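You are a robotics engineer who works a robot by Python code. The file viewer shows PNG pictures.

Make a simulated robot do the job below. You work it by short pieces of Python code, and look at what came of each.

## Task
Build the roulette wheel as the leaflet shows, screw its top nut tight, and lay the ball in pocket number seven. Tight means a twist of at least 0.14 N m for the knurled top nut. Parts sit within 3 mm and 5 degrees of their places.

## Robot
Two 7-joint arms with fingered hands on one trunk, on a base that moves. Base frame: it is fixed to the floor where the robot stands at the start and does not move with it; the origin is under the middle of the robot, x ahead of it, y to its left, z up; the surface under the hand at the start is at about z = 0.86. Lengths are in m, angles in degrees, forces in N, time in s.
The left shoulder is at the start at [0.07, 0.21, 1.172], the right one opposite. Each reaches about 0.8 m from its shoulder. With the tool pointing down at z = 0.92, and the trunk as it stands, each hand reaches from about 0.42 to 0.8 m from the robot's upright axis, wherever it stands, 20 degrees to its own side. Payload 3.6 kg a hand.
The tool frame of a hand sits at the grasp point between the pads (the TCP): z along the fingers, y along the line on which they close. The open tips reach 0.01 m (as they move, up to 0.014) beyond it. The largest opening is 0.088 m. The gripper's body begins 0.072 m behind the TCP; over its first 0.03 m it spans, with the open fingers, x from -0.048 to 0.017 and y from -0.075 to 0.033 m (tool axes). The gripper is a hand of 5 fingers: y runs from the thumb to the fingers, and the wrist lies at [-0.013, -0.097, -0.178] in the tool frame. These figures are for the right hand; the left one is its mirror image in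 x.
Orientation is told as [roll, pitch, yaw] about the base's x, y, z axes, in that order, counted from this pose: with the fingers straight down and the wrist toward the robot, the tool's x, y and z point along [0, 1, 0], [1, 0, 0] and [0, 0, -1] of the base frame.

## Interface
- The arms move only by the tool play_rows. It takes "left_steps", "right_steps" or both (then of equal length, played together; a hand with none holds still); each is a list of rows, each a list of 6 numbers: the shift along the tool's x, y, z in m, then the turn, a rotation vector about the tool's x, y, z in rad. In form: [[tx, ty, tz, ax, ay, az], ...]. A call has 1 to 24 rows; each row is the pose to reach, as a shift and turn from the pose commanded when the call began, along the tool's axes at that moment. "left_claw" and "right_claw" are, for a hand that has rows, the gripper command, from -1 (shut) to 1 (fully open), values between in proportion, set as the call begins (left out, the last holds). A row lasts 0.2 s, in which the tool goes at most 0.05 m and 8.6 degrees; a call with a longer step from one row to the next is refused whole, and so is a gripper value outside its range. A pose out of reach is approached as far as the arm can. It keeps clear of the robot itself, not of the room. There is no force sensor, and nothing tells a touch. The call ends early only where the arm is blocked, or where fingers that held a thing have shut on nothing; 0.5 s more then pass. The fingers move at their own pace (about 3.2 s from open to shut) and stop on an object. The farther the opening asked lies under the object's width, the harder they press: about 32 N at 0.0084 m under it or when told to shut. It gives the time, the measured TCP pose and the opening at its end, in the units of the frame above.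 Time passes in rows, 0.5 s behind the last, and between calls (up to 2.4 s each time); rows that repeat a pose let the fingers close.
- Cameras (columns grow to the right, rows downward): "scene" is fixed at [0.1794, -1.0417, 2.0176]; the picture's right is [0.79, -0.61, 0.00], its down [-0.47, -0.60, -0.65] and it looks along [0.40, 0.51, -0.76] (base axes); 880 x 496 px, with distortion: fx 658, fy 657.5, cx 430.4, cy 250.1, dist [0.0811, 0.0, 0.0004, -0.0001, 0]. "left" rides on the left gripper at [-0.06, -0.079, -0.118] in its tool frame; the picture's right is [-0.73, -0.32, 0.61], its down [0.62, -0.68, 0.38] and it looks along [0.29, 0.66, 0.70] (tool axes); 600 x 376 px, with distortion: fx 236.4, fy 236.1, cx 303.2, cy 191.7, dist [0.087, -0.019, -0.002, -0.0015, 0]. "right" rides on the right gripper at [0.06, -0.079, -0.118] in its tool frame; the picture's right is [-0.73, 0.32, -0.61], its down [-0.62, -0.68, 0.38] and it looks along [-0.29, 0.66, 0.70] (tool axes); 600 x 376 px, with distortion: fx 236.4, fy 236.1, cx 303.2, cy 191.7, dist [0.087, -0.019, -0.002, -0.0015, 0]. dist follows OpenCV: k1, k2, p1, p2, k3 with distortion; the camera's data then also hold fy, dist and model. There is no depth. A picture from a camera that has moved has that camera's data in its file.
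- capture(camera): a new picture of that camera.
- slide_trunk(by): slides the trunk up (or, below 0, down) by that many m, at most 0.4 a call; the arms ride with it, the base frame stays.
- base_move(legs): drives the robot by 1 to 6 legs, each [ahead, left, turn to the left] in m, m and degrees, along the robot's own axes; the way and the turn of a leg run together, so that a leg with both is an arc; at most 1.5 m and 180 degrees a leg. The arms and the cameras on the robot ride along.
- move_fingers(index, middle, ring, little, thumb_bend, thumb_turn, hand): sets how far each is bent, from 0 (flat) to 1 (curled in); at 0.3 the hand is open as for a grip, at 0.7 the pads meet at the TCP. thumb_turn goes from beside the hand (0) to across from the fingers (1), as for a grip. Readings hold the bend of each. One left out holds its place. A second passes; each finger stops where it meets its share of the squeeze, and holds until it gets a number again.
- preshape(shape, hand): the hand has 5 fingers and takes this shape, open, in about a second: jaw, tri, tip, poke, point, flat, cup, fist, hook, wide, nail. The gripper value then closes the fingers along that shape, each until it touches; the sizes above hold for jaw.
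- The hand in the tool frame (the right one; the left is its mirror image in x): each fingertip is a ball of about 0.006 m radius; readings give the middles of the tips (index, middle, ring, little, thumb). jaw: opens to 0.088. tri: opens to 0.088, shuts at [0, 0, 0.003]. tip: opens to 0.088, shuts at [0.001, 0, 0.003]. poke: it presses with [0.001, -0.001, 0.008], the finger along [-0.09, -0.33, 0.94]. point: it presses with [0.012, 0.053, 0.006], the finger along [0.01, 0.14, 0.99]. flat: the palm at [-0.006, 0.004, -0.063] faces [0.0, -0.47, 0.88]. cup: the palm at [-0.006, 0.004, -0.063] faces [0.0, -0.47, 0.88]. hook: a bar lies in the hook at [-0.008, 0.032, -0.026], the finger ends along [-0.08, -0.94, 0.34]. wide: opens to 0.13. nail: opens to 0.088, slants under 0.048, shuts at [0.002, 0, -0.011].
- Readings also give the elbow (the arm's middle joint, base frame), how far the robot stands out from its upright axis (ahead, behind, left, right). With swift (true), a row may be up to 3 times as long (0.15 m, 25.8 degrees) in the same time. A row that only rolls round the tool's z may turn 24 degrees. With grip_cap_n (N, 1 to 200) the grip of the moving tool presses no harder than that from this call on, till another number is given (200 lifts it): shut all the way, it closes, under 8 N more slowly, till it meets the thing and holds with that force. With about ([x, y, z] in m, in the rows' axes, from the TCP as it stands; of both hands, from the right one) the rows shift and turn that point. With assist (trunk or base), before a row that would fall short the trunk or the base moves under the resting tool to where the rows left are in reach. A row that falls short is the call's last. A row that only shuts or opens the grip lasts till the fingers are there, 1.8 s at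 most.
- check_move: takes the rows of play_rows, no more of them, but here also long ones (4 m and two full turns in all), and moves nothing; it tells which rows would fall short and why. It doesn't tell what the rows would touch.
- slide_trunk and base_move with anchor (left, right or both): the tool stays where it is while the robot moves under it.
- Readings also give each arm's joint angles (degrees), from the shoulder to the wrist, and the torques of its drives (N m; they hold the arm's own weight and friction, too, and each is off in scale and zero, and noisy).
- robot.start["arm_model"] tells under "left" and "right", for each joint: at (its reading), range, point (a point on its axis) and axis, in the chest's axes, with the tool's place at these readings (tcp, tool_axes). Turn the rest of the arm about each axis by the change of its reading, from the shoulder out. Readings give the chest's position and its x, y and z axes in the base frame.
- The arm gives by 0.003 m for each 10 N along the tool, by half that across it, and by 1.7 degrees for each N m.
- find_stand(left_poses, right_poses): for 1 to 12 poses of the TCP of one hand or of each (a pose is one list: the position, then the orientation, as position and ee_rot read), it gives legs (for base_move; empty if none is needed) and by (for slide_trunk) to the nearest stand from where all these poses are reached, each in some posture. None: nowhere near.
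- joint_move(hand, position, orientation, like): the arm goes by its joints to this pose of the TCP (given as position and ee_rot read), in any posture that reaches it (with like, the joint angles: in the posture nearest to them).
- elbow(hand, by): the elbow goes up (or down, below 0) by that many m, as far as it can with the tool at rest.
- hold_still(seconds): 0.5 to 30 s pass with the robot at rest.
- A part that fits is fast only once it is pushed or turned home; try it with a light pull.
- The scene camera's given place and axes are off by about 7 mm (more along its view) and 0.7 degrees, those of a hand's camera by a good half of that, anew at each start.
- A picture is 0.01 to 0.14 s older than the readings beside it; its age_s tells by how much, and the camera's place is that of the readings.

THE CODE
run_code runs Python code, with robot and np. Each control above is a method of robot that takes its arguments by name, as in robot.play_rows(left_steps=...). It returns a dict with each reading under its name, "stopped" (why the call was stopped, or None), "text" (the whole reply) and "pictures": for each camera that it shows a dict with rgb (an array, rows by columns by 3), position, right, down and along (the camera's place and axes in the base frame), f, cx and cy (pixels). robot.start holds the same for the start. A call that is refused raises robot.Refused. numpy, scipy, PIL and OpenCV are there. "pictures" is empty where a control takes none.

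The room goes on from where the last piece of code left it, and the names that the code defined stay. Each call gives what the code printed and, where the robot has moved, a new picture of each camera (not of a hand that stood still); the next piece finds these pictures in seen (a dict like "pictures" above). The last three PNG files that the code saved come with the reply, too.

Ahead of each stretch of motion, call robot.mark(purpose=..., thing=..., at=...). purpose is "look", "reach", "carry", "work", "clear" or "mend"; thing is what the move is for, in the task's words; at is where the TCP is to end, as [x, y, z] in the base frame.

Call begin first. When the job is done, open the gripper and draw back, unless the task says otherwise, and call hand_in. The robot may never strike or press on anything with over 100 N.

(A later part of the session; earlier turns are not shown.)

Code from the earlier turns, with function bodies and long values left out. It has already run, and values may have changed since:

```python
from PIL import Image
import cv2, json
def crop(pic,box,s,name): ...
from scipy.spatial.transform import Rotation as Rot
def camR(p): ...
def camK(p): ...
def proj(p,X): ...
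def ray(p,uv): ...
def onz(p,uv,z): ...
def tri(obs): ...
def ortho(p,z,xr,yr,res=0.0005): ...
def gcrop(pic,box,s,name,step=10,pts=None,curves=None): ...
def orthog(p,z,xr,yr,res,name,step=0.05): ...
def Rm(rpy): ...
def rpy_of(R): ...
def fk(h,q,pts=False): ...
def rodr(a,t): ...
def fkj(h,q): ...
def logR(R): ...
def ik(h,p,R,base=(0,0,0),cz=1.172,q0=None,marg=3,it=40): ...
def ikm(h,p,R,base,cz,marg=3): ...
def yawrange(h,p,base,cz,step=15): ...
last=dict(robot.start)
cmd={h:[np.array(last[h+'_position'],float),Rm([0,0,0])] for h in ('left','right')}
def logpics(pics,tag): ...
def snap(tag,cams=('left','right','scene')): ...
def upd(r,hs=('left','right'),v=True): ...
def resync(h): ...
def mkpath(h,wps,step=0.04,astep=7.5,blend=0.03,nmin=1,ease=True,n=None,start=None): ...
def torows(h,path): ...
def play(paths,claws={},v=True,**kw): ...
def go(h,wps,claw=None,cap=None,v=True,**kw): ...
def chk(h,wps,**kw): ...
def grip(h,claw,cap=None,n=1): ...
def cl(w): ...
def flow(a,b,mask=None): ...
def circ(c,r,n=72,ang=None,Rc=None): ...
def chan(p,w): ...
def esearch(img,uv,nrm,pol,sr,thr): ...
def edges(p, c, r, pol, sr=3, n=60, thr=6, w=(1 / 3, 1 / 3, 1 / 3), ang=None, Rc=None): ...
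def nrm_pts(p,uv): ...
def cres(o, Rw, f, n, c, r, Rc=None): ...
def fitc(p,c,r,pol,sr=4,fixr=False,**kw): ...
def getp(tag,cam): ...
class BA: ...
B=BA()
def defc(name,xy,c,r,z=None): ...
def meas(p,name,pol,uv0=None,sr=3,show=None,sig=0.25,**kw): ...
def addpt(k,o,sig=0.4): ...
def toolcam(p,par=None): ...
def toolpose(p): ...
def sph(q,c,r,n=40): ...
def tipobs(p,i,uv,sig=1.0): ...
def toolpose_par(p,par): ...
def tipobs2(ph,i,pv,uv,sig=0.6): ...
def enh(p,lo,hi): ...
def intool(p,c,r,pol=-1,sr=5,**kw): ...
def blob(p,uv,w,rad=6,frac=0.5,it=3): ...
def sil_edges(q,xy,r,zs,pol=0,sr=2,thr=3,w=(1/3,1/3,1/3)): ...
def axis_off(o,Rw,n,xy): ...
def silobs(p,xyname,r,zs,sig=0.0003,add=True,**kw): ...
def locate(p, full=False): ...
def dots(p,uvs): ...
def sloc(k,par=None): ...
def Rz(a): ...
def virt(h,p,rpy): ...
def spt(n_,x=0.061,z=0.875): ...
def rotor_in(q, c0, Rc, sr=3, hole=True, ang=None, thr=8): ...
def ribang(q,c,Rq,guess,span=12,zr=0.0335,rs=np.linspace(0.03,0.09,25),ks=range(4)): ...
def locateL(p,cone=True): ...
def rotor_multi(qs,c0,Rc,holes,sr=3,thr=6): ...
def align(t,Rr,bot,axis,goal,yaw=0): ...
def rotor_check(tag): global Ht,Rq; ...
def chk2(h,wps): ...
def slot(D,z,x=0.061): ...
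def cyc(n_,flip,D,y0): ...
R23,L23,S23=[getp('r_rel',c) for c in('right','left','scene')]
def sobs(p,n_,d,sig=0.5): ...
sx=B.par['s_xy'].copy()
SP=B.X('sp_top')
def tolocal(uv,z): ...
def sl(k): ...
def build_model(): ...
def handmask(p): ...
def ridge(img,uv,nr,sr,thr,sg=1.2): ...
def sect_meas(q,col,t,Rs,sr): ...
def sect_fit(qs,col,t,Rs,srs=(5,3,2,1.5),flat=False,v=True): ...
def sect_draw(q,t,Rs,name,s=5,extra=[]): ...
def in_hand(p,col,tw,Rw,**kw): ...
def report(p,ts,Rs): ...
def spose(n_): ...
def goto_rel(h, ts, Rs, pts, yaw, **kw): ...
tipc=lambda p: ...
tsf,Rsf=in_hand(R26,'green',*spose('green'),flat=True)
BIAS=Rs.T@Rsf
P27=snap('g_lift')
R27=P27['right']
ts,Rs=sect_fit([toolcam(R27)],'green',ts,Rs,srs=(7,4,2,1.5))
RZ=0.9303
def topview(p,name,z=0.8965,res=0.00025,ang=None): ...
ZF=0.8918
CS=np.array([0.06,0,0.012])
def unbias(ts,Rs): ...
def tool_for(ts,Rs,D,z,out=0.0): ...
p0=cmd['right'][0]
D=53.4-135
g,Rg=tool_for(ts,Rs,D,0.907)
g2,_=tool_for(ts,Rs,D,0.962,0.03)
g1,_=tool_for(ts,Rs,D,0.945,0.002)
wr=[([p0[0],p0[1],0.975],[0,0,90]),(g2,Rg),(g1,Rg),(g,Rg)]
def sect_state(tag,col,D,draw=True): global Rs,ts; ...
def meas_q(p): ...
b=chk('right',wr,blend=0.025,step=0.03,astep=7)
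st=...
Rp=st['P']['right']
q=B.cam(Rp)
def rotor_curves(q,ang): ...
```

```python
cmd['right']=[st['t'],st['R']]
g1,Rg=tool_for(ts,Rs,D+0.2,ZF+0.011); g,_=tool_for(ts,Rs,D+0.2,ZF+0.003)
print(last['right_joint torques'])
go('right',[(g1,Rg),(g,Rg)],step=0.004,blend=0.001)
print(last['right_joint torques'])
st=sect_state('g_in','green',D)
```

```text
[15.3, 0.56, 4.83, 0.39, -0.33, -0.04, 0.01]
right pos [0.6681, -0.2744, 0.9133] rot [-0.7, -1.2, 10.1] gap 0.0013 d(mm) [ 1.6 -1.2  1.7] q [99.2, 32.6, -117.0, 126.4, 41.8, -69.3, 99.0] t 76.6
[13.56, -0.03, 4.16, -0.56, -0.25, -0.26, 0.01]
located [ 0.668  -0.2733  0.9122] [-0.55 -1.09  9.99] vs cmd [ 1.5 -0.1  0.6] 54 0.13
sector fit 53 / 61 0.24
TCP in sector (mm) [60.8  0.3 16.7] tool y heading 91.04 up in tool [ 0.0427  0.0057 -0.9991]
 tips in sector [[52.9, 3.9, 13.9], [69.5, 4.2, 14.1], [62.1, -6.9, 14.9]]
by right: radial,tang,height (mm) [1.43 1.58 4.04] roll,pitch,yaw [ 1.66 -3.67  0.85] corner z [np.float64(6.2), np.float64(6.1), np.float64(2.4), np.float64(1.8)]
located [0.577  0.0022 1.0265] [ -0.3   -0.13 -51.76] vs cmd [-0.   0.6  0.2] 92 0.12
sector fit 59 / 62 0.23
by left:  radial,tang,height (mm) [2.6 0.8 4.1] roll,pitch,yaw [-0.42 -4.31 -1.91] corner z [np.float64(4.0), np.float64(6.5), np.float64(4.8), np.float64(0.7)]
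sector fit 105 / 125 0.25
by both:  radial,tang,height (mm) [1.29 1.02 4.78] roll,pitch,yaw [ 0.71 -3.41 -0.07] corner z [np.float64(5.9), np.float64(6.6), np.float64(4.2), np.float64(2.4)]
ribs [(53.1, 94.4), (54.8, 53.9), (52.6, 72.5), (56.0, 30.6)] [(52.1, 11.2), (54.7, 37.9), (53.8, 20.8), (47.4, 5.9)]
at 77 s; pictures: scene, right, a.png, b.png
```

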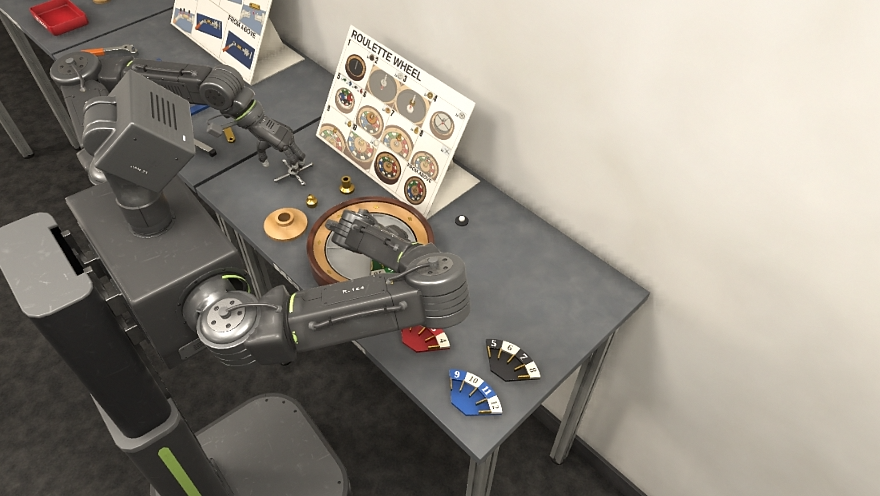

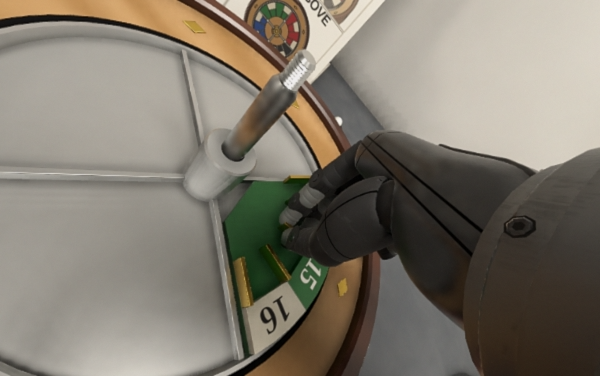

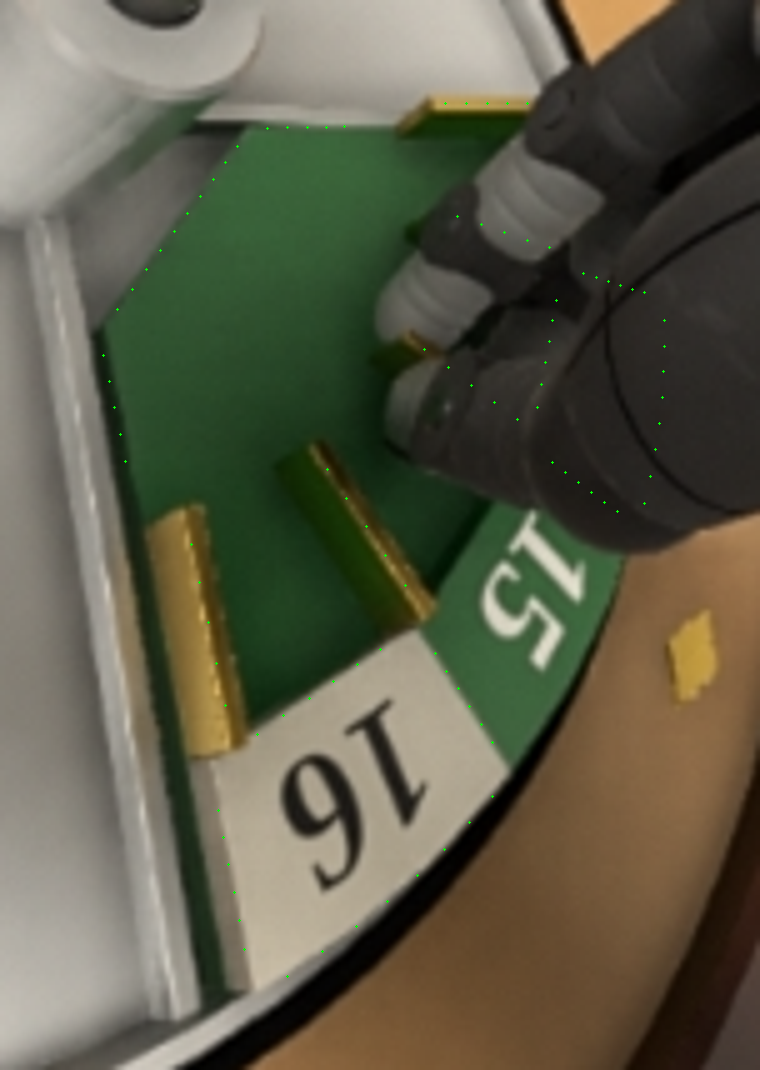

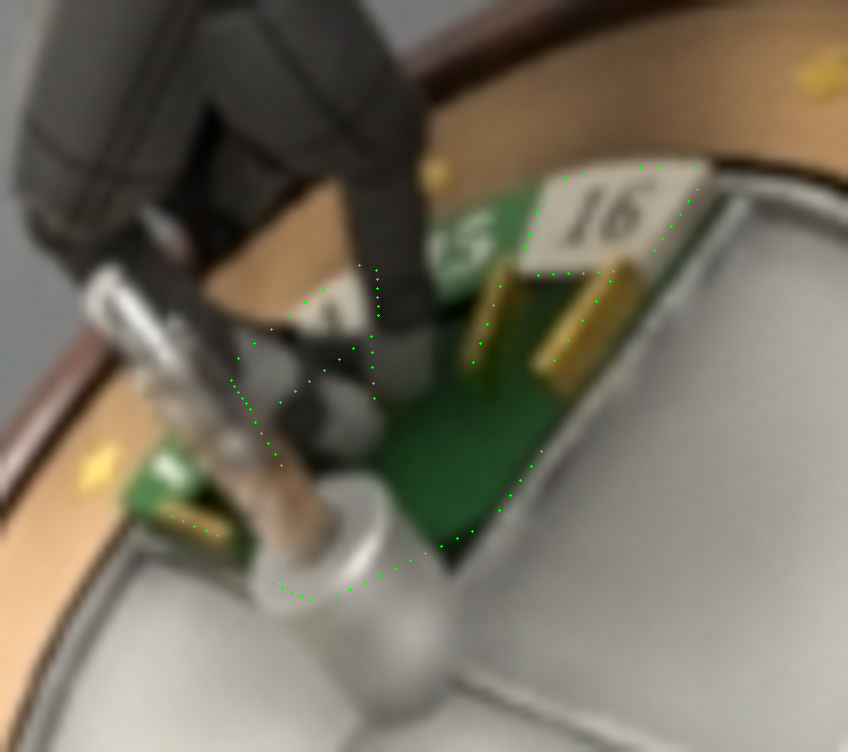

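```python
def nudge(D,rad,tan,dz,dz0=0,step=0.002):
    p=cmd['right'][0]+Rz(np.radians(D))@np.array([rad,tan,0])*1e-3
    r=go('right',[(p+[0,0,dz0*1e-3],None),(p+[0,0,dz*1e-3],None)],step=step,blend=0.0003); print(last['right_joint torques']); return r
nudge(D,-1.6,-1.2,-1.5)
st=sect_state('g_in2','green',D)
```

```text
right pos [0.6671, -0.2723, 0.9111] rot [-0.7, -1.1, 10.1] gap 0.0013 d(mm) [ 2.  -0.5  1. ] q [98.8, 32.3, -116.9, 126.6, 41.5, -69.6, 99.5] t 77.3
[13.29, -0.22, 4.54, 1.03, -0.2, 0.05, 0.05]
located [ 0.6665 -0.2722  0.9103] [-0.55 -1.09 10.03] vs cmd [ 1.4 -0.4  0.1] 55 0.09
sector fit 45 / 49 0.23
TCP in sector (mm) [60.6  2.2 14.1] tool y heading 91.51 up in tool [-0.024   0.0339 -0.9991]
 tips in sector [[52.9, 5.8, 11.0], [69.5, 6.2, 12.3], [62.1, -4.9, 12.2]]
by right: radial,tang,height (mm) [-0.77 -2.11  4.35] roll,pitch,yaw [-0.03  0.11  0.46] corner z [np.float64(4.3), np.float64(4.3), np.float64(4.4), np.float64(4.4)]
located [0.5772 0.0018 1.0264] [ -0.29  -0.1  -51.77] vs cmd [0.2 0.2 0.1] 101 0.19
sector fit 64 / 65 0.22
by left:  radial,tang,height (mm) [-0.88 -1.03  2.84] roll,pitch,yaw [-1.1  -0.5  -2.54] corner z [np.float64(1.6), np.float64(3.1), np.float64(4.2), np.float64(2.1)]
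sector fit 114 / 124 0.23
by both:  radial,tang,height (mm) [-0.41 -0.29  2.31] roll,pitch,yaw [-0.04 -0.13 -0.51] corner z [np.float64(2.3), np.float64(2.4), np.float64(2.4), np.float64(2.2)]
ribs [(52.8, 88.1), (53.6, 40.9), (52.0, 75.8), (54.8, 44.7)] [(52.1, 11.7), (54.1, 32.0), (53.4, 17.1), (47.4, 9.0)]
at 77 s; pictures: scene, a.png, b.png
```

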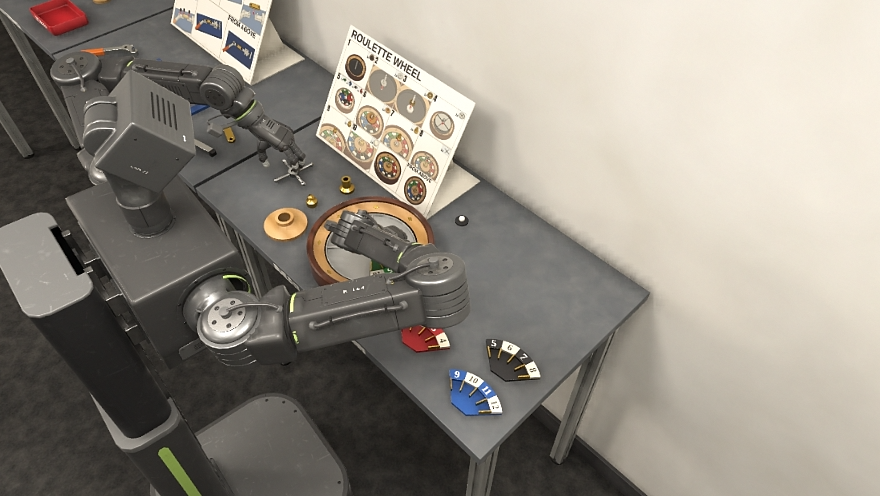

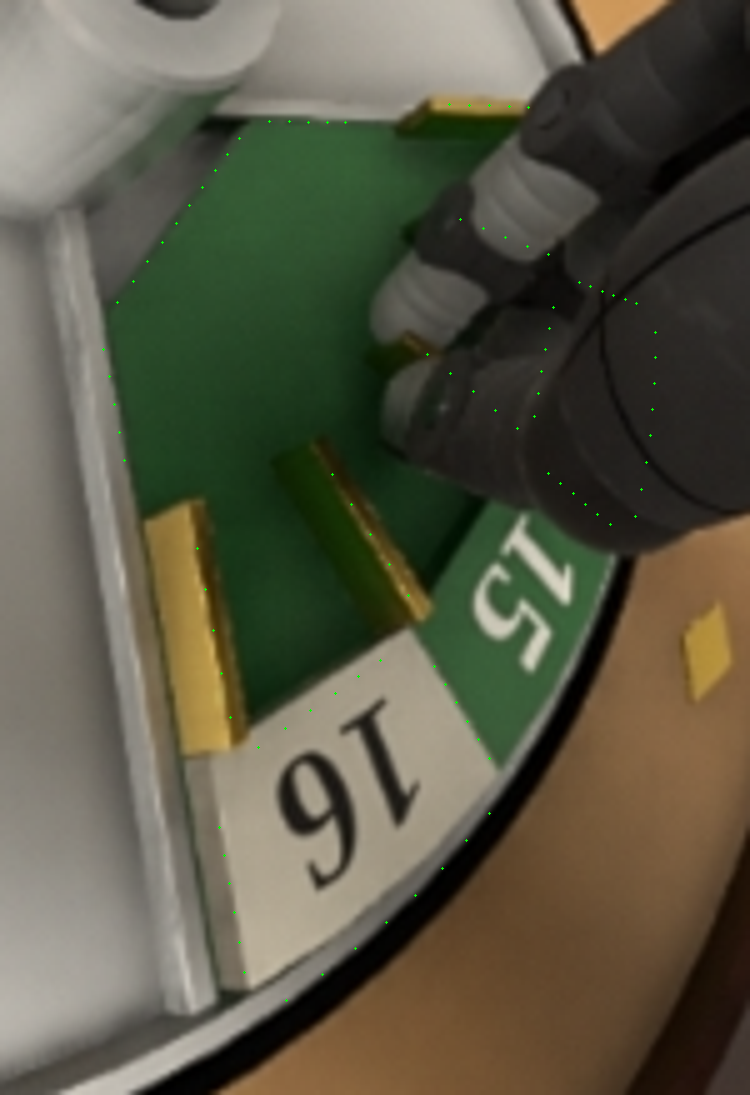

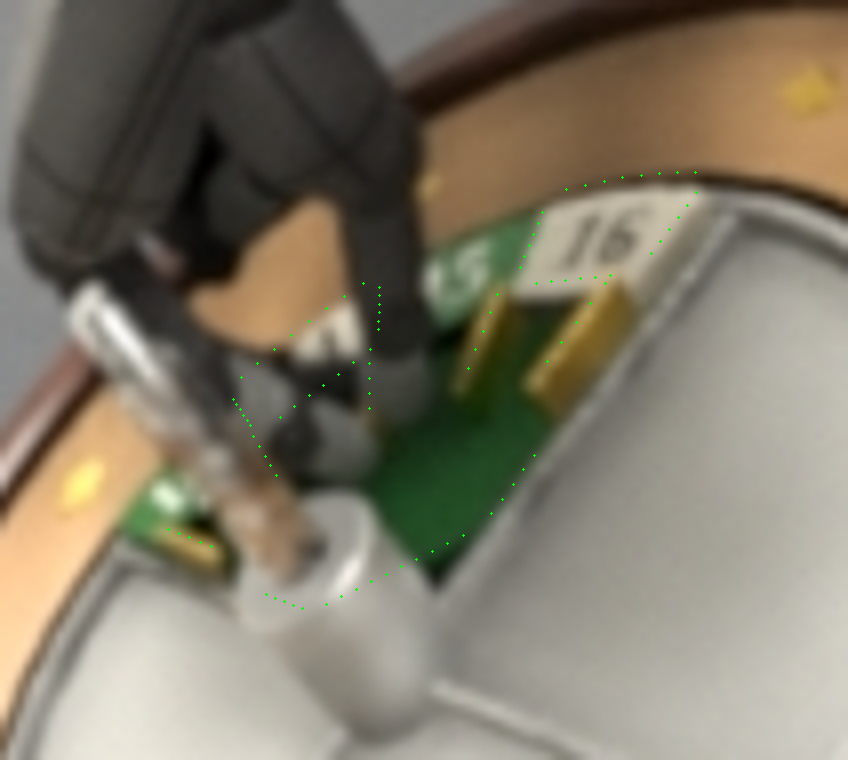

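```python
go('right',[(cmd['right'][0]-[0,0,0.0018],None)])
robot.mark(purpose='clear',thing='green sector',at=(cmd['right'][0]+[0,0,0.06]).round(3).tolist())
grip('right',cl(0.013))
def to_sector(n_,flip,via,zh=0.027,run=True):
    tw,Rw=spose(n_); a=tw+Rw@[0.060,0,zh]; yp=np.degrees(B.par['p_'+n_][2])+(-90 if flip else 90)
    wr=via+[(a+[0,0,0.06],[0,0,yp]),(a,None)]
    return wr,a,yp
def go_long(h,wps,claw=None,**kw):
    path=mkpath(h,wps,**kw)
    if len(path)>24:
        kw['astep']=8.5; path=mkpath(h,wps,**kw)
    sub=path if len(path)<=24 else path[1::2]+[path[-1]]
    r=robot.check_move(**{h+'_steps':torows(h,sub)}); print(len(path),r['text'].split('\n')[0])
    if 'every row' not in r['text']: raise RuntimeError('not in reach')
    if len(path)<=24: return play({h:path},{h:claw})
    k=len(path)//2; r=play({h:path[:k]},{h:claw})
    if r['stopped']: raise RuntimeError('stopped')
    return play({h:path[k:]})
Pp=snap('g_rel'); t,Rr=locate(Pp['right']); cmd['right']=[t,Rr]
wr,a,yp=to_sector('blue',0,[(t+[0,0,0.065],None)])
robot.mark(purpose='reach',thing='blue sector',at=a.round(3).tolist())
go_long('right',wr,blend=0.03,astep=8)
P28=snap('bl_low'); R28=P28['right']; ts,Rs=in_hand(R28,'blue',*spose('blue'),flat=True,srs=(7,4,2,1.5))
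sect_draw(toolcam(R28),ts,Rs,'a.png',extra=tipc(R28))
Lp=P28['left']; B.pic(Lp); meas_q(Lp); locate(Lp)
def seated(Pp,col,D,cams=('left','scene')):
    Rg=Rz(np.radians(D)); tw,Rw=sect_fit([B.cam(Pp[c]) for c in cams],col,np.r_[sx,ZF],Rg,srs=(1.5,1.2,1.0))
    e=Rg.T@(tw+Rw@[0.065,0,0]-np.r_[sx,ZF])-[0.065,0,0]; print(col,'radial,tang,height (mm)',(e*1000).round(2),'roll,pitch,yaw',np.degrees(logR(Rg.T@Rw)).round(2))
seated(P28,'green',D)
sect_draw(B.cam(Lp),np.r_[sx,ZF],Rz(np.radians(D)),'b.png',s=8)
def ribs(Pp,g,cams=('left','scene'),span=8):
    for c in cams: print(c,[(float(a),float(b)) for a,b in ribang(B.cam(Pp[c]),np.r_[sx,RZ],np.eye(3),g,zr=0.0322,span=span)])
ribs(P28,53)
```

```text
right pos [0.6667, -0.2722, 0.9106] rot [-0.7, -1.1, 10.1] gap 0.0013 d(mm) [ 1.6 -0.4  2.3] q [98.7, 32.2, -116.9, 126.6, 41.4, -69.7, 99.5] t 77.8
right pos [0.6676, -0.2743, 0.9095] rot [-0.7, -1.1, 10.1] gap 0.0143 d(mm) [ 2.5 -2.5  1.2] q [98.7, 32.3, -117.0, 126.5, 41.4, -69.5, 99.4] t 79.5
located [ 0.666  -0.2722  0.9093] [-0.52 -0.99 10.11] vs cmd [ 0.9 -0.4  1. ] 52 0.12
16 every row is in reach
right pos [0.6164, -0.6147, 0.8902] rot [-0.1, 0.0, 99.4] gap 0.0145 d(mm) [1.7 0.5 3.2] q [98.9, 79.6, -119.7, 90.2, 130.6, -72.8, -102.4] t 84.1
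sector fit 62 / 63 0.27
TCP in sector (mm) [62.  -0.5 30.2] tool y heading 89.42 up in tool [ 0.0003 -0.0006 -1.    ]
 tips in sector [[55.4, 11.8, 26.9], [70.3, 12.4, 27.1], [61.6, -13.7, 27.9]]
located [0.5773 0.0007 1.0269] [ -0.3    0.02 -51.76] vs cmd [ 0.3 -0.9  0.7] 106 0.18
sector fit 169 / 177 0.25
green radial,tang,height (mm) [-1.01  1.78  2.44] roll,pitch,yaw [0.04 0.36 1.49]
left [(54.3, 11.4), (55.7, 46.1), (55.3, 30.9), (59.7, 7.1)]
scene [(52.5, 5.0), (55.8, 20.0), (55.8, 17.9), (50.8, 15.7)]
at 84 s; pictures: scene, right, a.png, b.png
```

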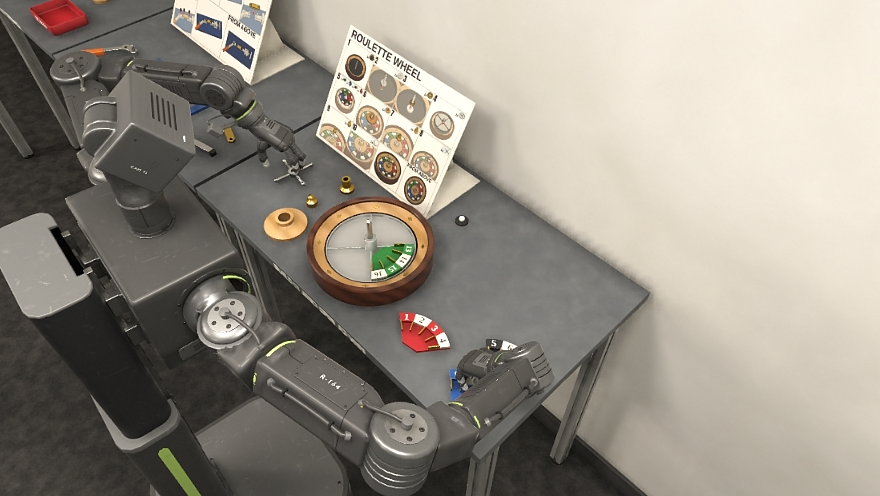

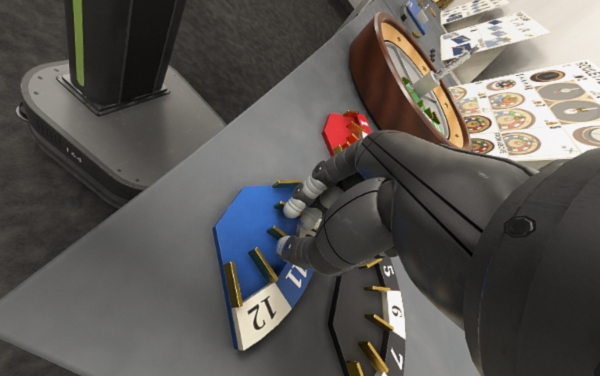

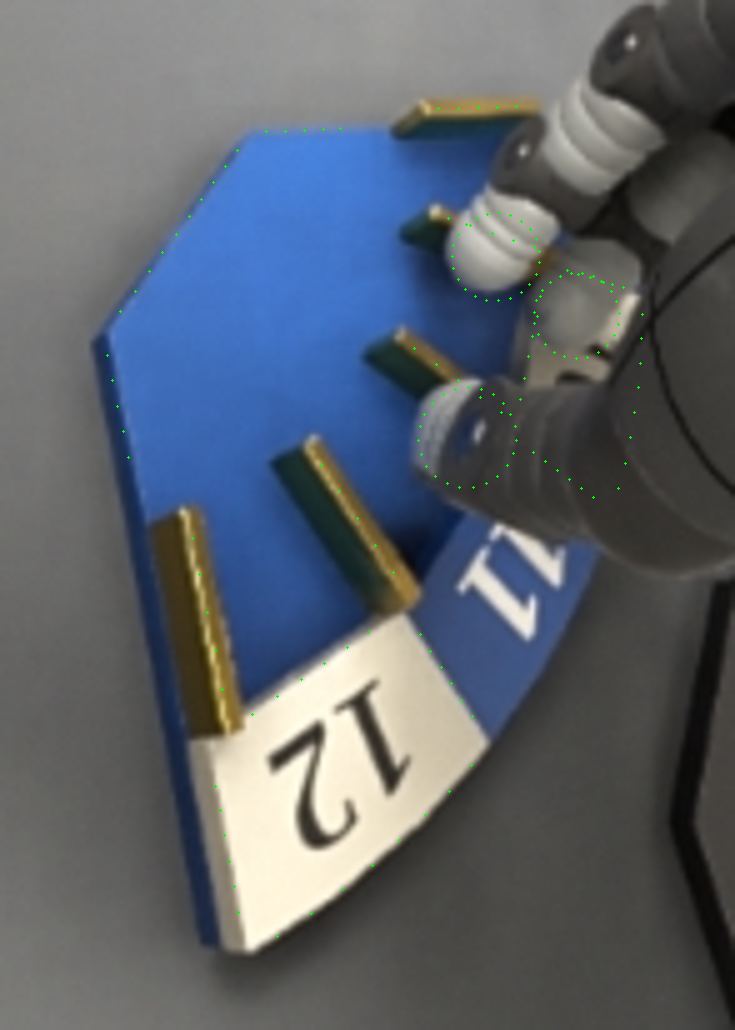

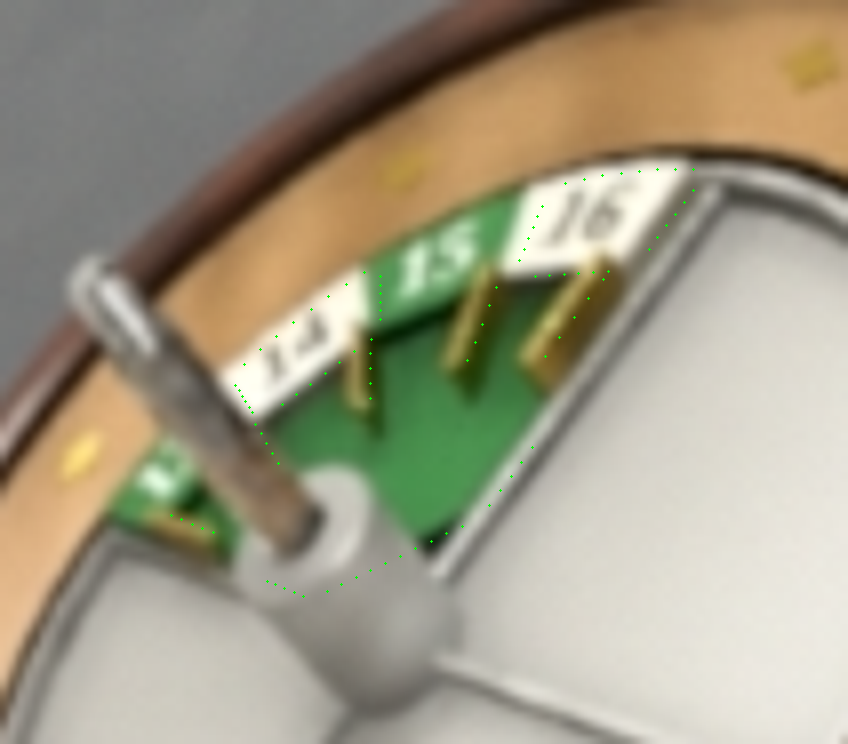

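```python
cmd['right']=list(toolpose(R28))
print(last['right_joint torques'])
goto_rel('right',ts,Rs,[[0.0598,0.0003,0.022],[0.0598,0.0003,0.0143]],90,step=0.006,blend=0.002)
print(last['right_joint torques'])
grip('right',-1,cap=10); print(last['right_joint torques'])
R29=snap('bl_grip',('right',))['right']; tsf,Rsf=in_hand(R29,'blue',*spose('blue'),flat=True); ts,Rs=in_hand(R29,'blue',*spose('blue'))
sect_draw(toolcam(R29),ts,Rs,'a.png',extra=tipc(R29)); print(np.degrees(logR(Rs.T@Rsf)),np.degrees(logR(BIAS)))
```

```text
[9.65, -1.98, 4.88, -0.55, 0.42, -0.23, 0.05]
right pos [0.6146, -0.6146, 0.8776] rot [-0.3, -0.3, 99.8] gap 0.015 d(mm) [ 1.3 -0.1  4.4] q [96.7, 78.9, -119.9, 89.3, 131.4, -71.5, -104.7] t 85.2
[5.05, -1.47, 2.24, -0.48, -0.37, 0.06, -0.01]
right pos [0.6147, -0.614, 0.8761] rot [-0.2, 0.2, 100.4] gap 0.0 d(mm) [1.4 0.5 2.9] q [96.7, 78.6, -119.8, 89.4, 130.9, -71.4, -104.7] t 86.9
[5.79, -0.16, 2.12, -0.67, -0.44, 0.14, -0.04]
sector fit 56 / 61 0.27
TCP in sector (mm) [61.4  0.  17.1] tool y heading 90.23 up in tool [-0.0027 -0.0047 -1.    ]
 tips in sector [[53.5, 4.2, 13.6], [68.5, 4.1, 13.8], [60.9, -5.5, 14.7]]
sector fit 56 / 61 0.23
TCP in sector (mm) [61.5  0.1 17. ] tool y heading 90.54 up in tool [-0.0046  0.0077 -1.    ]
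 tips in sector [[53.5, 4.2, 13.6], [68.5, 4.2, 13.8], [61.0, -5.4, 14.6]]
[ 0.7137 -0.1028  0.3102] [ 0.8338 -0.6879  0.3176]
at 87 s; pictures: scene, right, a.png
```

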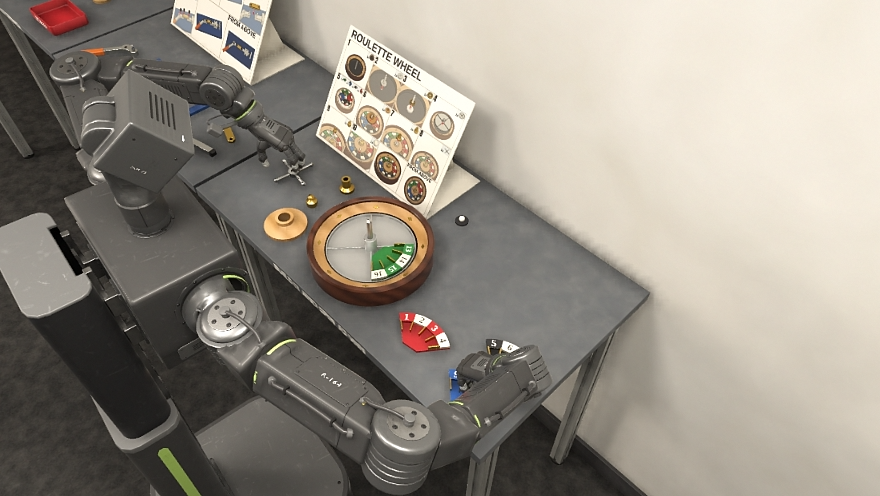

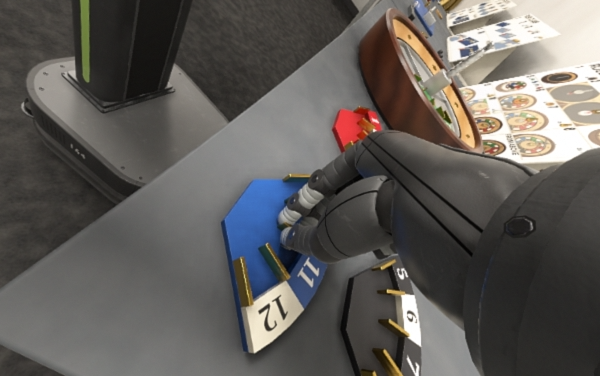

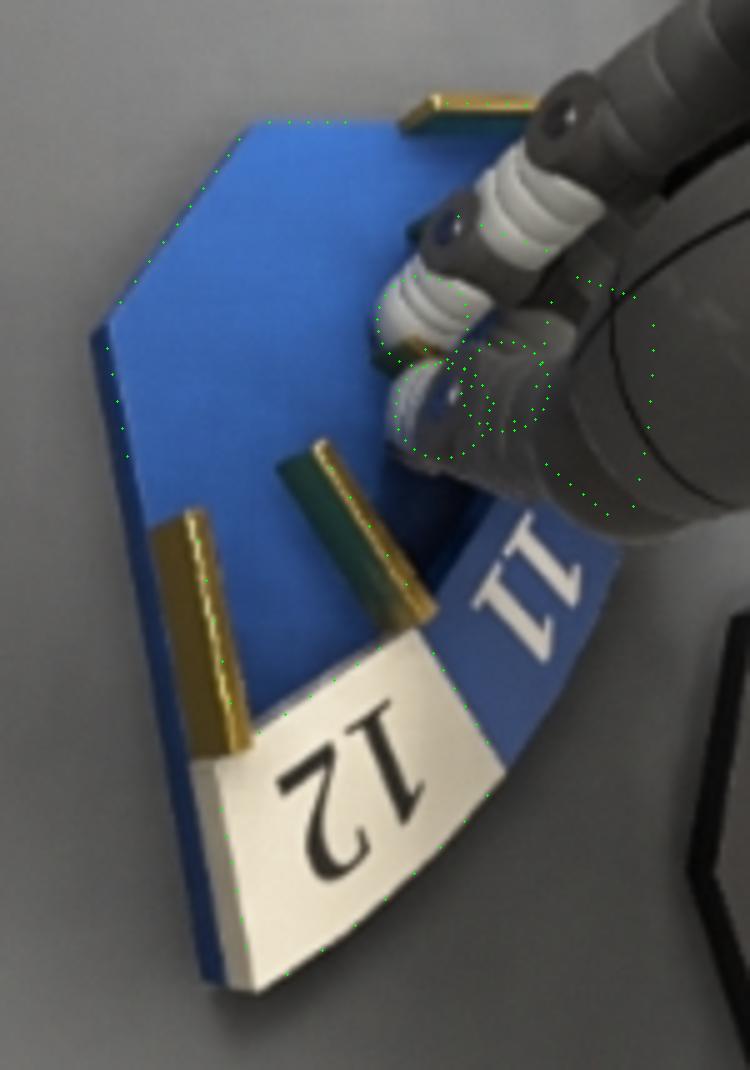

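```python
BIAS=Rot.from_rotvec(np.radians([0.8,-0.4,0.0])).as_matrix()
cmd['right']=[toolpose(R29)[0]-[0,0,0.002],toolpose(R29)[1]]; p0=cmd['right'][0]; D=10.0
g,Rg=tool_for(ts,Rs,D,0.9065); g2,_=tool_for(ts,Rs,D,0.958,0.028); g1,_=tool_for(ts,Rs,D,0.943,0.002)
wr=[([p0[0],p0[1],0.93],None),([0.74,-0.36,0.98],None),(g2,Rg),(g1,Rg),(g,Rg)]
robot.mark(purpose='carry',thing='blue sector',at=slot(D,0.908).round(3).tolist())
go_long('right',wr,blend=0.025,step=0.032,astep=7)
st=sect_state('bl_over','blue',D)
seated(st['P'],'green',D-90,cams=('right','left'))
Rp=st['P']['right']; gcrop(Rp,(130,50,340,376),3.4,'c.png',step=0,curves=rotor_curves(B.cam(Rp),D+45));
```

```text
20 every row is in reach
right pos [0.7177, -0.205, 0.9208] rot [0.1, 0.4, 100.6] gap 0.0 d(mm) [-0.5 -2.9 -2.7] q [97.7, 21.4, -114.8, 83.6, 133.7, -45.5, -60.3] t 92.3
located [ 0.7189 -0.2035  0.9202] [  0.31   0.63 100.5 ] vs cmd [ 0.7 -1.4 -3.3] 42 0.1
sector fit 58 / 61 0.28
TCP in sector (mm) [60.9 -0.3 17.2] tool y heading 88.04 up in tool [-0.0047  0.0082 -1.    ]
 tips in sector [[53.2, 3.8, 13.6], [68.2, 3.6, 14.0], [60.3, -5.7, 14.8]]
by right: radial,tang,height (mm) [ 0.87 -1.09 11.15] roll,pitch,yaw [-0.28  0.21  2.46] corner z [np.float64(10.8), np.float64(11.0), np.float64(11.5), np.float64(11.2)]
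located [0.5772 0.0019 1.0268] [ -0.28  -0.03 -51.73] vs cmd [0.2 0.3 0.5] 84 0.18
sector fit 61 / 72 0.26
by left:  radial,tang,height (mm) [ 0.22 -0.99 12.19] roll,pitch,yaw [-1.44 -0.22  2.24] corner z [np.float64(10.5), np.float64(12.3), np.float64(13.9), np.float64(11.6)]
sector fit 112 / 136 0.26
by both:  radial,tang,height (mm) [ 0.76 -1.5  11.54] roll,pitch,yaw [-1.26  0.13  2.12] corner z [np.float64(10.1), np.float64(11.5), np.float64(13.0), np.float64(11.3)]
ribs [(57.2, 21.9), (54.9, 83.8), (52.9, 77.4), (56.5, 89.1)] [(54.8, 20.0), (55.8, 47.8), (55.8, 30.3), (49.0, 13.4)]
sector fit 94 / 97 0.26
green radial,tang,height (mm) [0.67 0.26 1.22] roll,pitch,yaw [-0.39  0.16 -0.68]
at 92 s; pictures: scene, right, a.png, b.png, c.png
```

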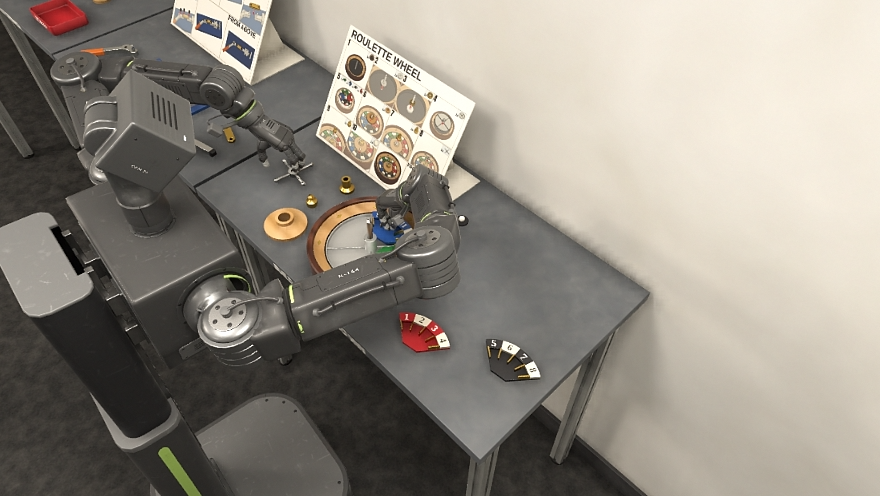

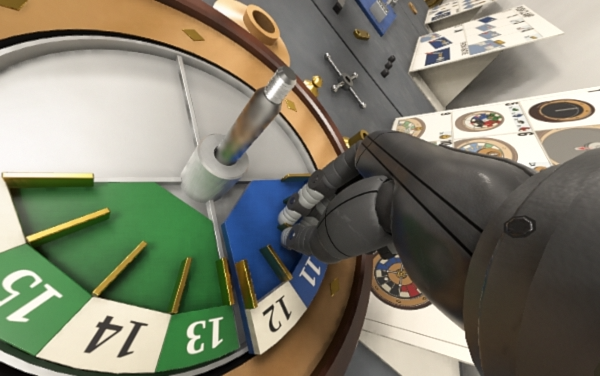

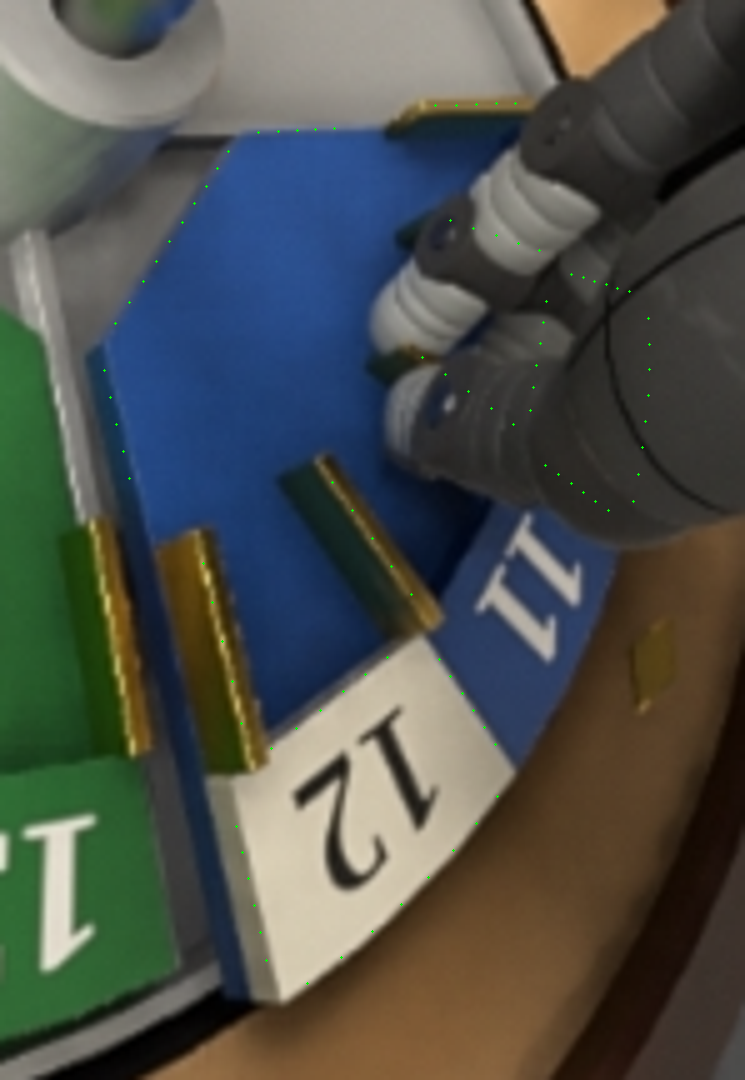

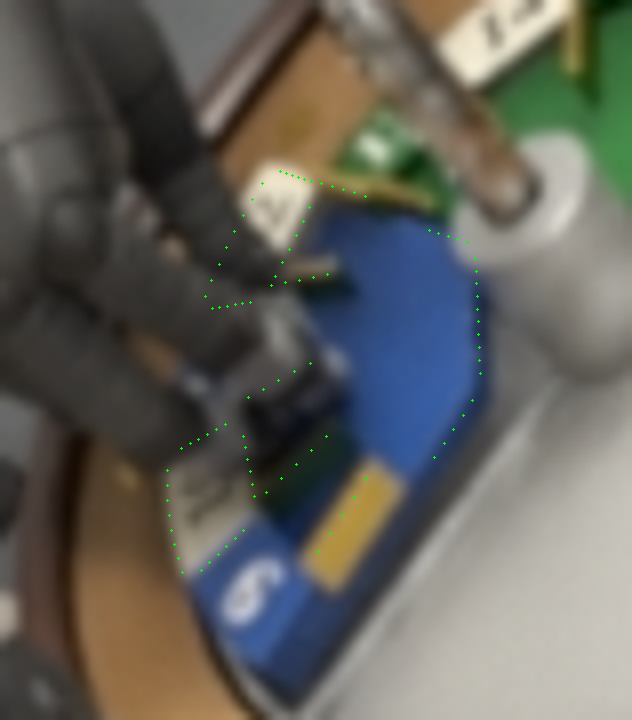

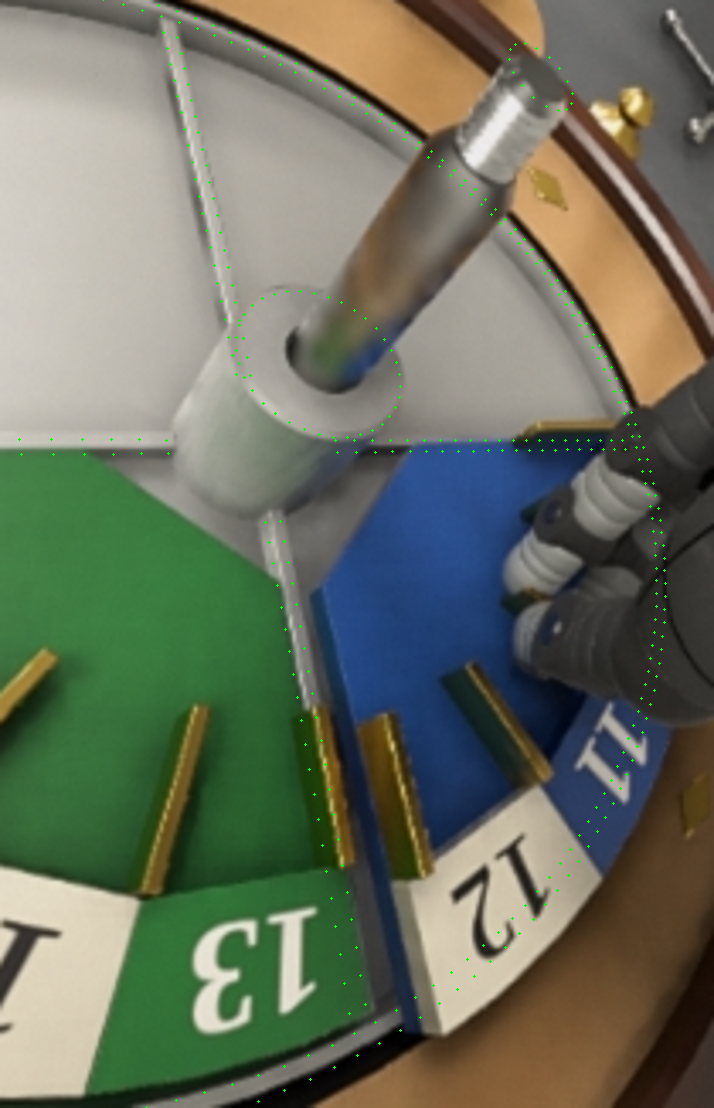

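```python
B.add('hubS_z',RZ,[0.0003]);B.add('rimS_z',RZ-0.0308,[0.0003]);B.circles['hubS']=('s_xy','hubS_z','hub_r');B.circles['rimS']=('s_xy','rimS_z','rim_r')
locate0=locate
def locate(p):
    if p['cam']=='right' and USE_ROTOR:
        import io,contextlib
        with contextlib.redirect_stdout(io.StringIO()): locate0(p)
        q=B.cam(p); m=handmask(p)
        for nm,pol,thr in(('rimS',-1,10),('hubS',0,3)):
            uv=edges(q,*B.C(nm),pol,1.75,n=120 if nm=='rimS' else 48,thr=thr)
            if len(uv): uv=uv[m[uv[:,1].astype(int),uv[:,0].astype(int)]==0]
            if len(uv)>5:
                r_=cres(q['position'],camR(q),q['f'],nrm_pts(p,uv),*B.C(nm)); B.oc(p,nm,uv[abs(r_)<1.6],0.25 if nm=='rimS' else 0.35)
    return locate0(p)
USE_ROTOR=True
st=sect_state('bl_over2','blue',D,draw=False)
cmd['right']=[st['t'],st['R']]
g1,Rg=tool_for(ts,Rs,D-0.2,ZF+0.0105,-0.0002); g,_=tool_for(ts,Rs,D-0.2,ZF+0.003,-0.0002)
print(last['right_joint torques'])
go('right',[(g1,Rg),(g,Rg)],step=0.004,astep=2.5,blend=0.001)
print(last['right_joint torques'])
_sf=sect_fit
def sect_fit(qs,col,t,Rs,srs=(5,3,2,1.5),**kw): return _sf(qs,col,t,Rs,srs=(3,2,1.5,1.5) if srs==(6,3,2,1.5) and NARROW else srs,**kw)
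NARROW=True
st=sect_state('bl_in','blue',D)
```

```text
located [ 0.7188 -0.2033  0.9204] [  0.22   0.9  100.5 ] vs cmd [ 0.6 -1.1 -3.1] 42 0.09
sector fit 59 / 61 0.29
TCP in sector (mm) [60.9 -0.3 17.2] tool y heading 88.04 up in tool [-0.0056  0.0081 -1.    ]
 tips in sector [[53.2, 3.8, 13.6], [68.2, 3.6, 14.0], [60.2, -5.7, 14.8]]
by right: radial,tang,height (mm) [ 0.85 -0.89 11.4 ] roll,pitch,yaw [-0.54  0.17  2.46] corner z [np.float64(10.8), np.float64(11.3), np.float64(12.0), np.float64(11.4)]
located [0.5772 0.0019 1.0269] [ -0.28  -0.03 -51.73] vs cmd [0.2 0.3 0.6] 83 0.18
sector fit 63 / 71 0.29
by left:  radial,tang,height (mm) [ 0.54 -1.38 11.88] roll,pitch,yaw [-1.57 -0.42  2.2 ] corner z [np.float64(10.1), np.float64(12.1), np.float64(13.7), np.float64(11.1)]
sector fit 113 / 135 0.27
by both:  radial,tang,height (mm) [ 0.74 -1.29 11.75] roll,pitch,yaw [-1.51  0.11  2.15] corner z [np.float64(10.0), np.float64(11.7), np.float64(13.5), np.float64(11.4)]
ribs [(57.9, 24.5), (54.9, 91.1), (52.6, 96.2), (56.8, 96.0)] [(54.8, 18.6), (55.8, 43.7), (55.8, 28.3), (49.0, 11.9)]
[18.34, 0.54, 5.25, -1.42, 0.28, 0.2, 0.06]
right pos [0.7168, -0.204, 0.9128] rot [0.1, -0.2, 97.8] gap 0.0 d(mm) [-0.8 -1.2  0.8] q [98.1, 21.7, -116.8, 85.0, 134.6, -41.7, -59.0] t 93.5
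[16.12, 0.25, 3.5, -0.69, 0.17, 0.05, 0.0]
located [ 0.7172 -0.2038  0.9135] [ 0.04 -0.16 97.76] vs cmd [-0.4 -1.   1.5] 54 0.11
sector fit 57 / 61 0.25
TCP in sector (mm) [60.4 -0.5 17. ] tool y heading 89.14 up in tool [-0.0536  0.0436 -0.9976]
 tips in sector [[53.8, 3.8, 12.5], [67.7, 3.6, 14.3], [59.9, -5.9, 14.4]]
by right: radial,tang,height (mm) [-1.03 -1.38  4.43] roll,pitch,yaw [-1.45  2.76 -1.32] corner z [np.float64(2.5), np.float64(2.9), np.float64(5.9), np.float64(6.0)]
located [0.5769 0.002  1.0267] [ -0.24  -0.03 -51.73] vs cmd [-0.1  0.4  0.4] 84 0.14
sector fit 61 / 72 0.27
by left:  radial,tang,height (mm) [-2.21  0.58  5.49] roll,pitch,yaw [-1.99  2.2  -0.89] corner z [np.float64(3.0), np.float64(4.3), np.float64(7.7), np.float64(6.5)]
sector fit 118 / 132 0.28
by both:  radial,tang,height (mm) [-0.95 -1.32  4.  ] roll,pitch,yaw [-2.02  2.38 -0.97] corner z [np.float64(1.4), np.float64(2.7), np.float64(6.2), np.float64(5.1)]
ribs [(56.3, 40.0), (55.2, 81.0), (52.8, 146.1), (55.2, 71.3)] [(54.7, 20.6), (56.3, 44.8), (56.4, 30.7), (49.0, 13.1)]
at 94 s; pictures: scene, right, a.png, b.png
```

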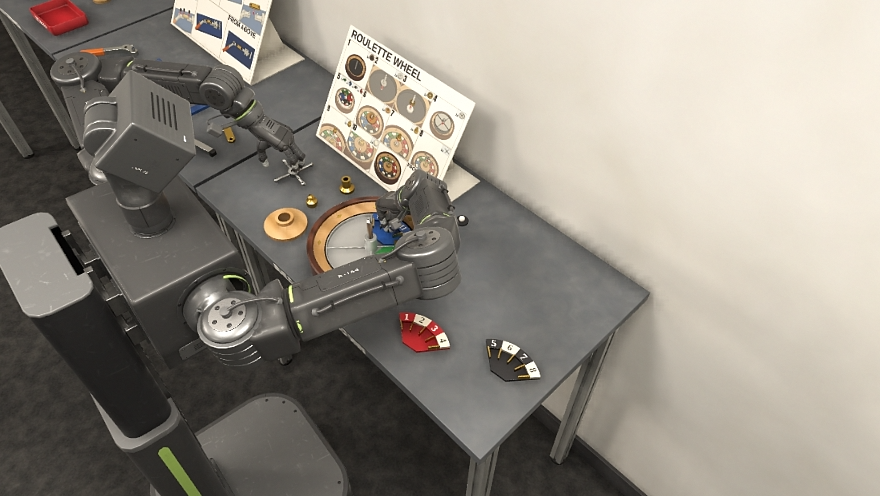

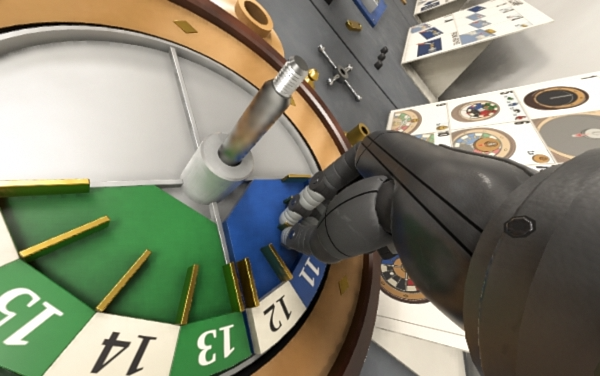

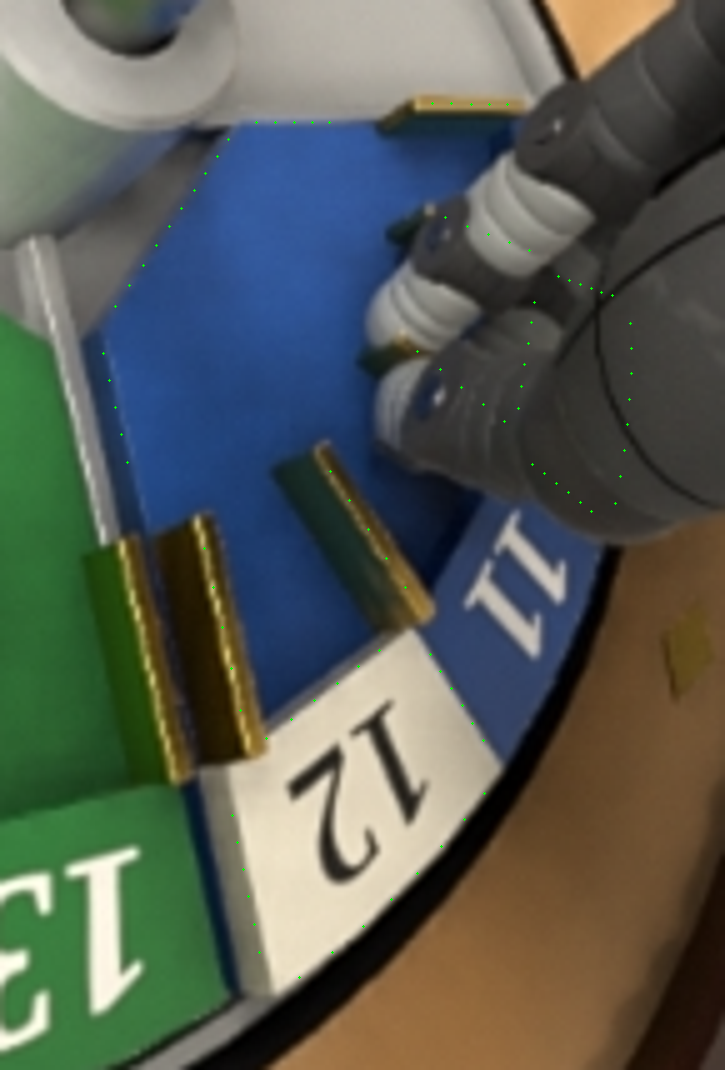

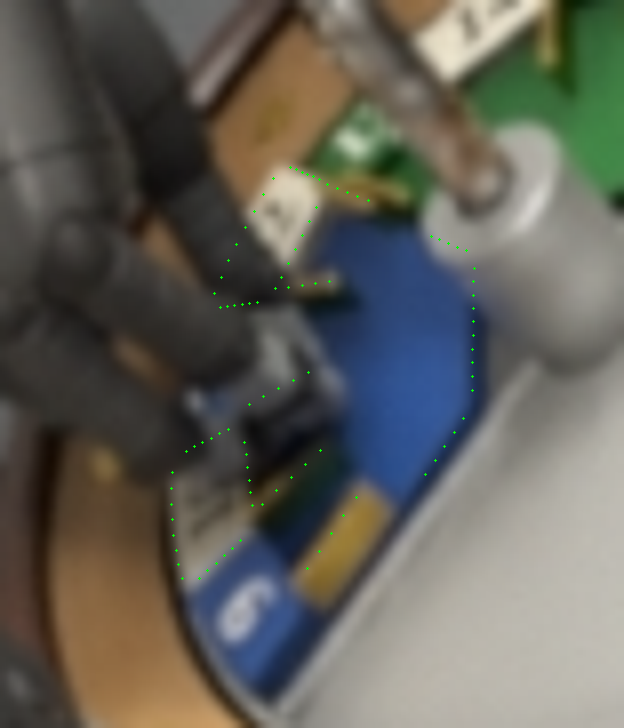

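```python
def nudge(D,rad,tan,dz,dz0=0,yaw=0,step=0.002):
    p=cmd['right'][0]+Rz(np.radians(D))@np.array([rad,tan,0])*1e-3; Rn=Rz(np.radians(yaw))@cmd['right'][1]
    r=go('right',[(p+[0,0,dz0*1e-3],Rn),(p+[0,0,dz*1e-3],None)],step=step,blend=0.0003); print(last['right_joint torques']); return r
nudge(D,1.1,1.4,-1.2,0.3,0.7)
st=sect_state('bl_in2','blue',D)
```

```text
right pos [0.7174, -0.203, 0.9133] rot [0.3, -0.2, 98.2] gap 0.0 d(mm) [-1.  -1.8  2.5] q [97.9, 21.4, -116.6, 84.5, 134.7, -42.2, -59.3] t 94.1
[14.92, -0.43, 3.9, -1.06, -0.01, 0.08, -0.03]
located [ 0.7173 -0.2022  0.9133] [ 0.13  0.03 98.13] vs cmd [-1.1 -1.   2.5] 53 0.15
sector fit 54 / 61 0.21
TCP in sector (mm) [60.4 -0.6 17.1] tool y heading 88.89 up in tool [-0.058   0.0503 -0.997 ]
 tips in sector [[53.9, 3.8, 12.5], [67.8, 3.5, 14.4], [60.0, -5.9, 14.4]]
by right: radial,tang,height (mm) [-0.8   0.01  4.18] roll,pitch,yaw [-2.03  3.13 -0.69] corner z [np.float64(1.6), np.float64(2.5), np.float64(6.3), np.float64(5.9)]
located [0.5768 0.0017 1.0267] [ -0.22  -0.03 -51.73] vs cmd [-0.2  0.1  0.4] 85 0.17
sector fit 60 / 73 0.23
by left:  radial,tang,height (mm) [-0.06 -0.72  2.9 ] roll,pitch,yaw [-2.76  2.23 -0.95] corner z [np.float64(-0.5), np.float64(1.7), np.float64(6.0), np.float64(3.7)]
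sector fit 117 / 136 0.27
by both:  radial,tang,height (mm) [-0.73  0.    3.82] roll,pitch,yaw [-2.63  2.81 -0.42] corner z [np.float64(0.5), np.float64(2.3), np.float64(6.7), np.float64(5.1)]
ribs [(56.8, 32.0), (55.5, 75.1), (53.2, 105.6), (57.3, 65.0)] [(55.7, 20.7), (57.1, 47.1), (57.5, 28.2), (49.0, 12.6)]
at 94 s; pictures: scene, a.png, b.png
```

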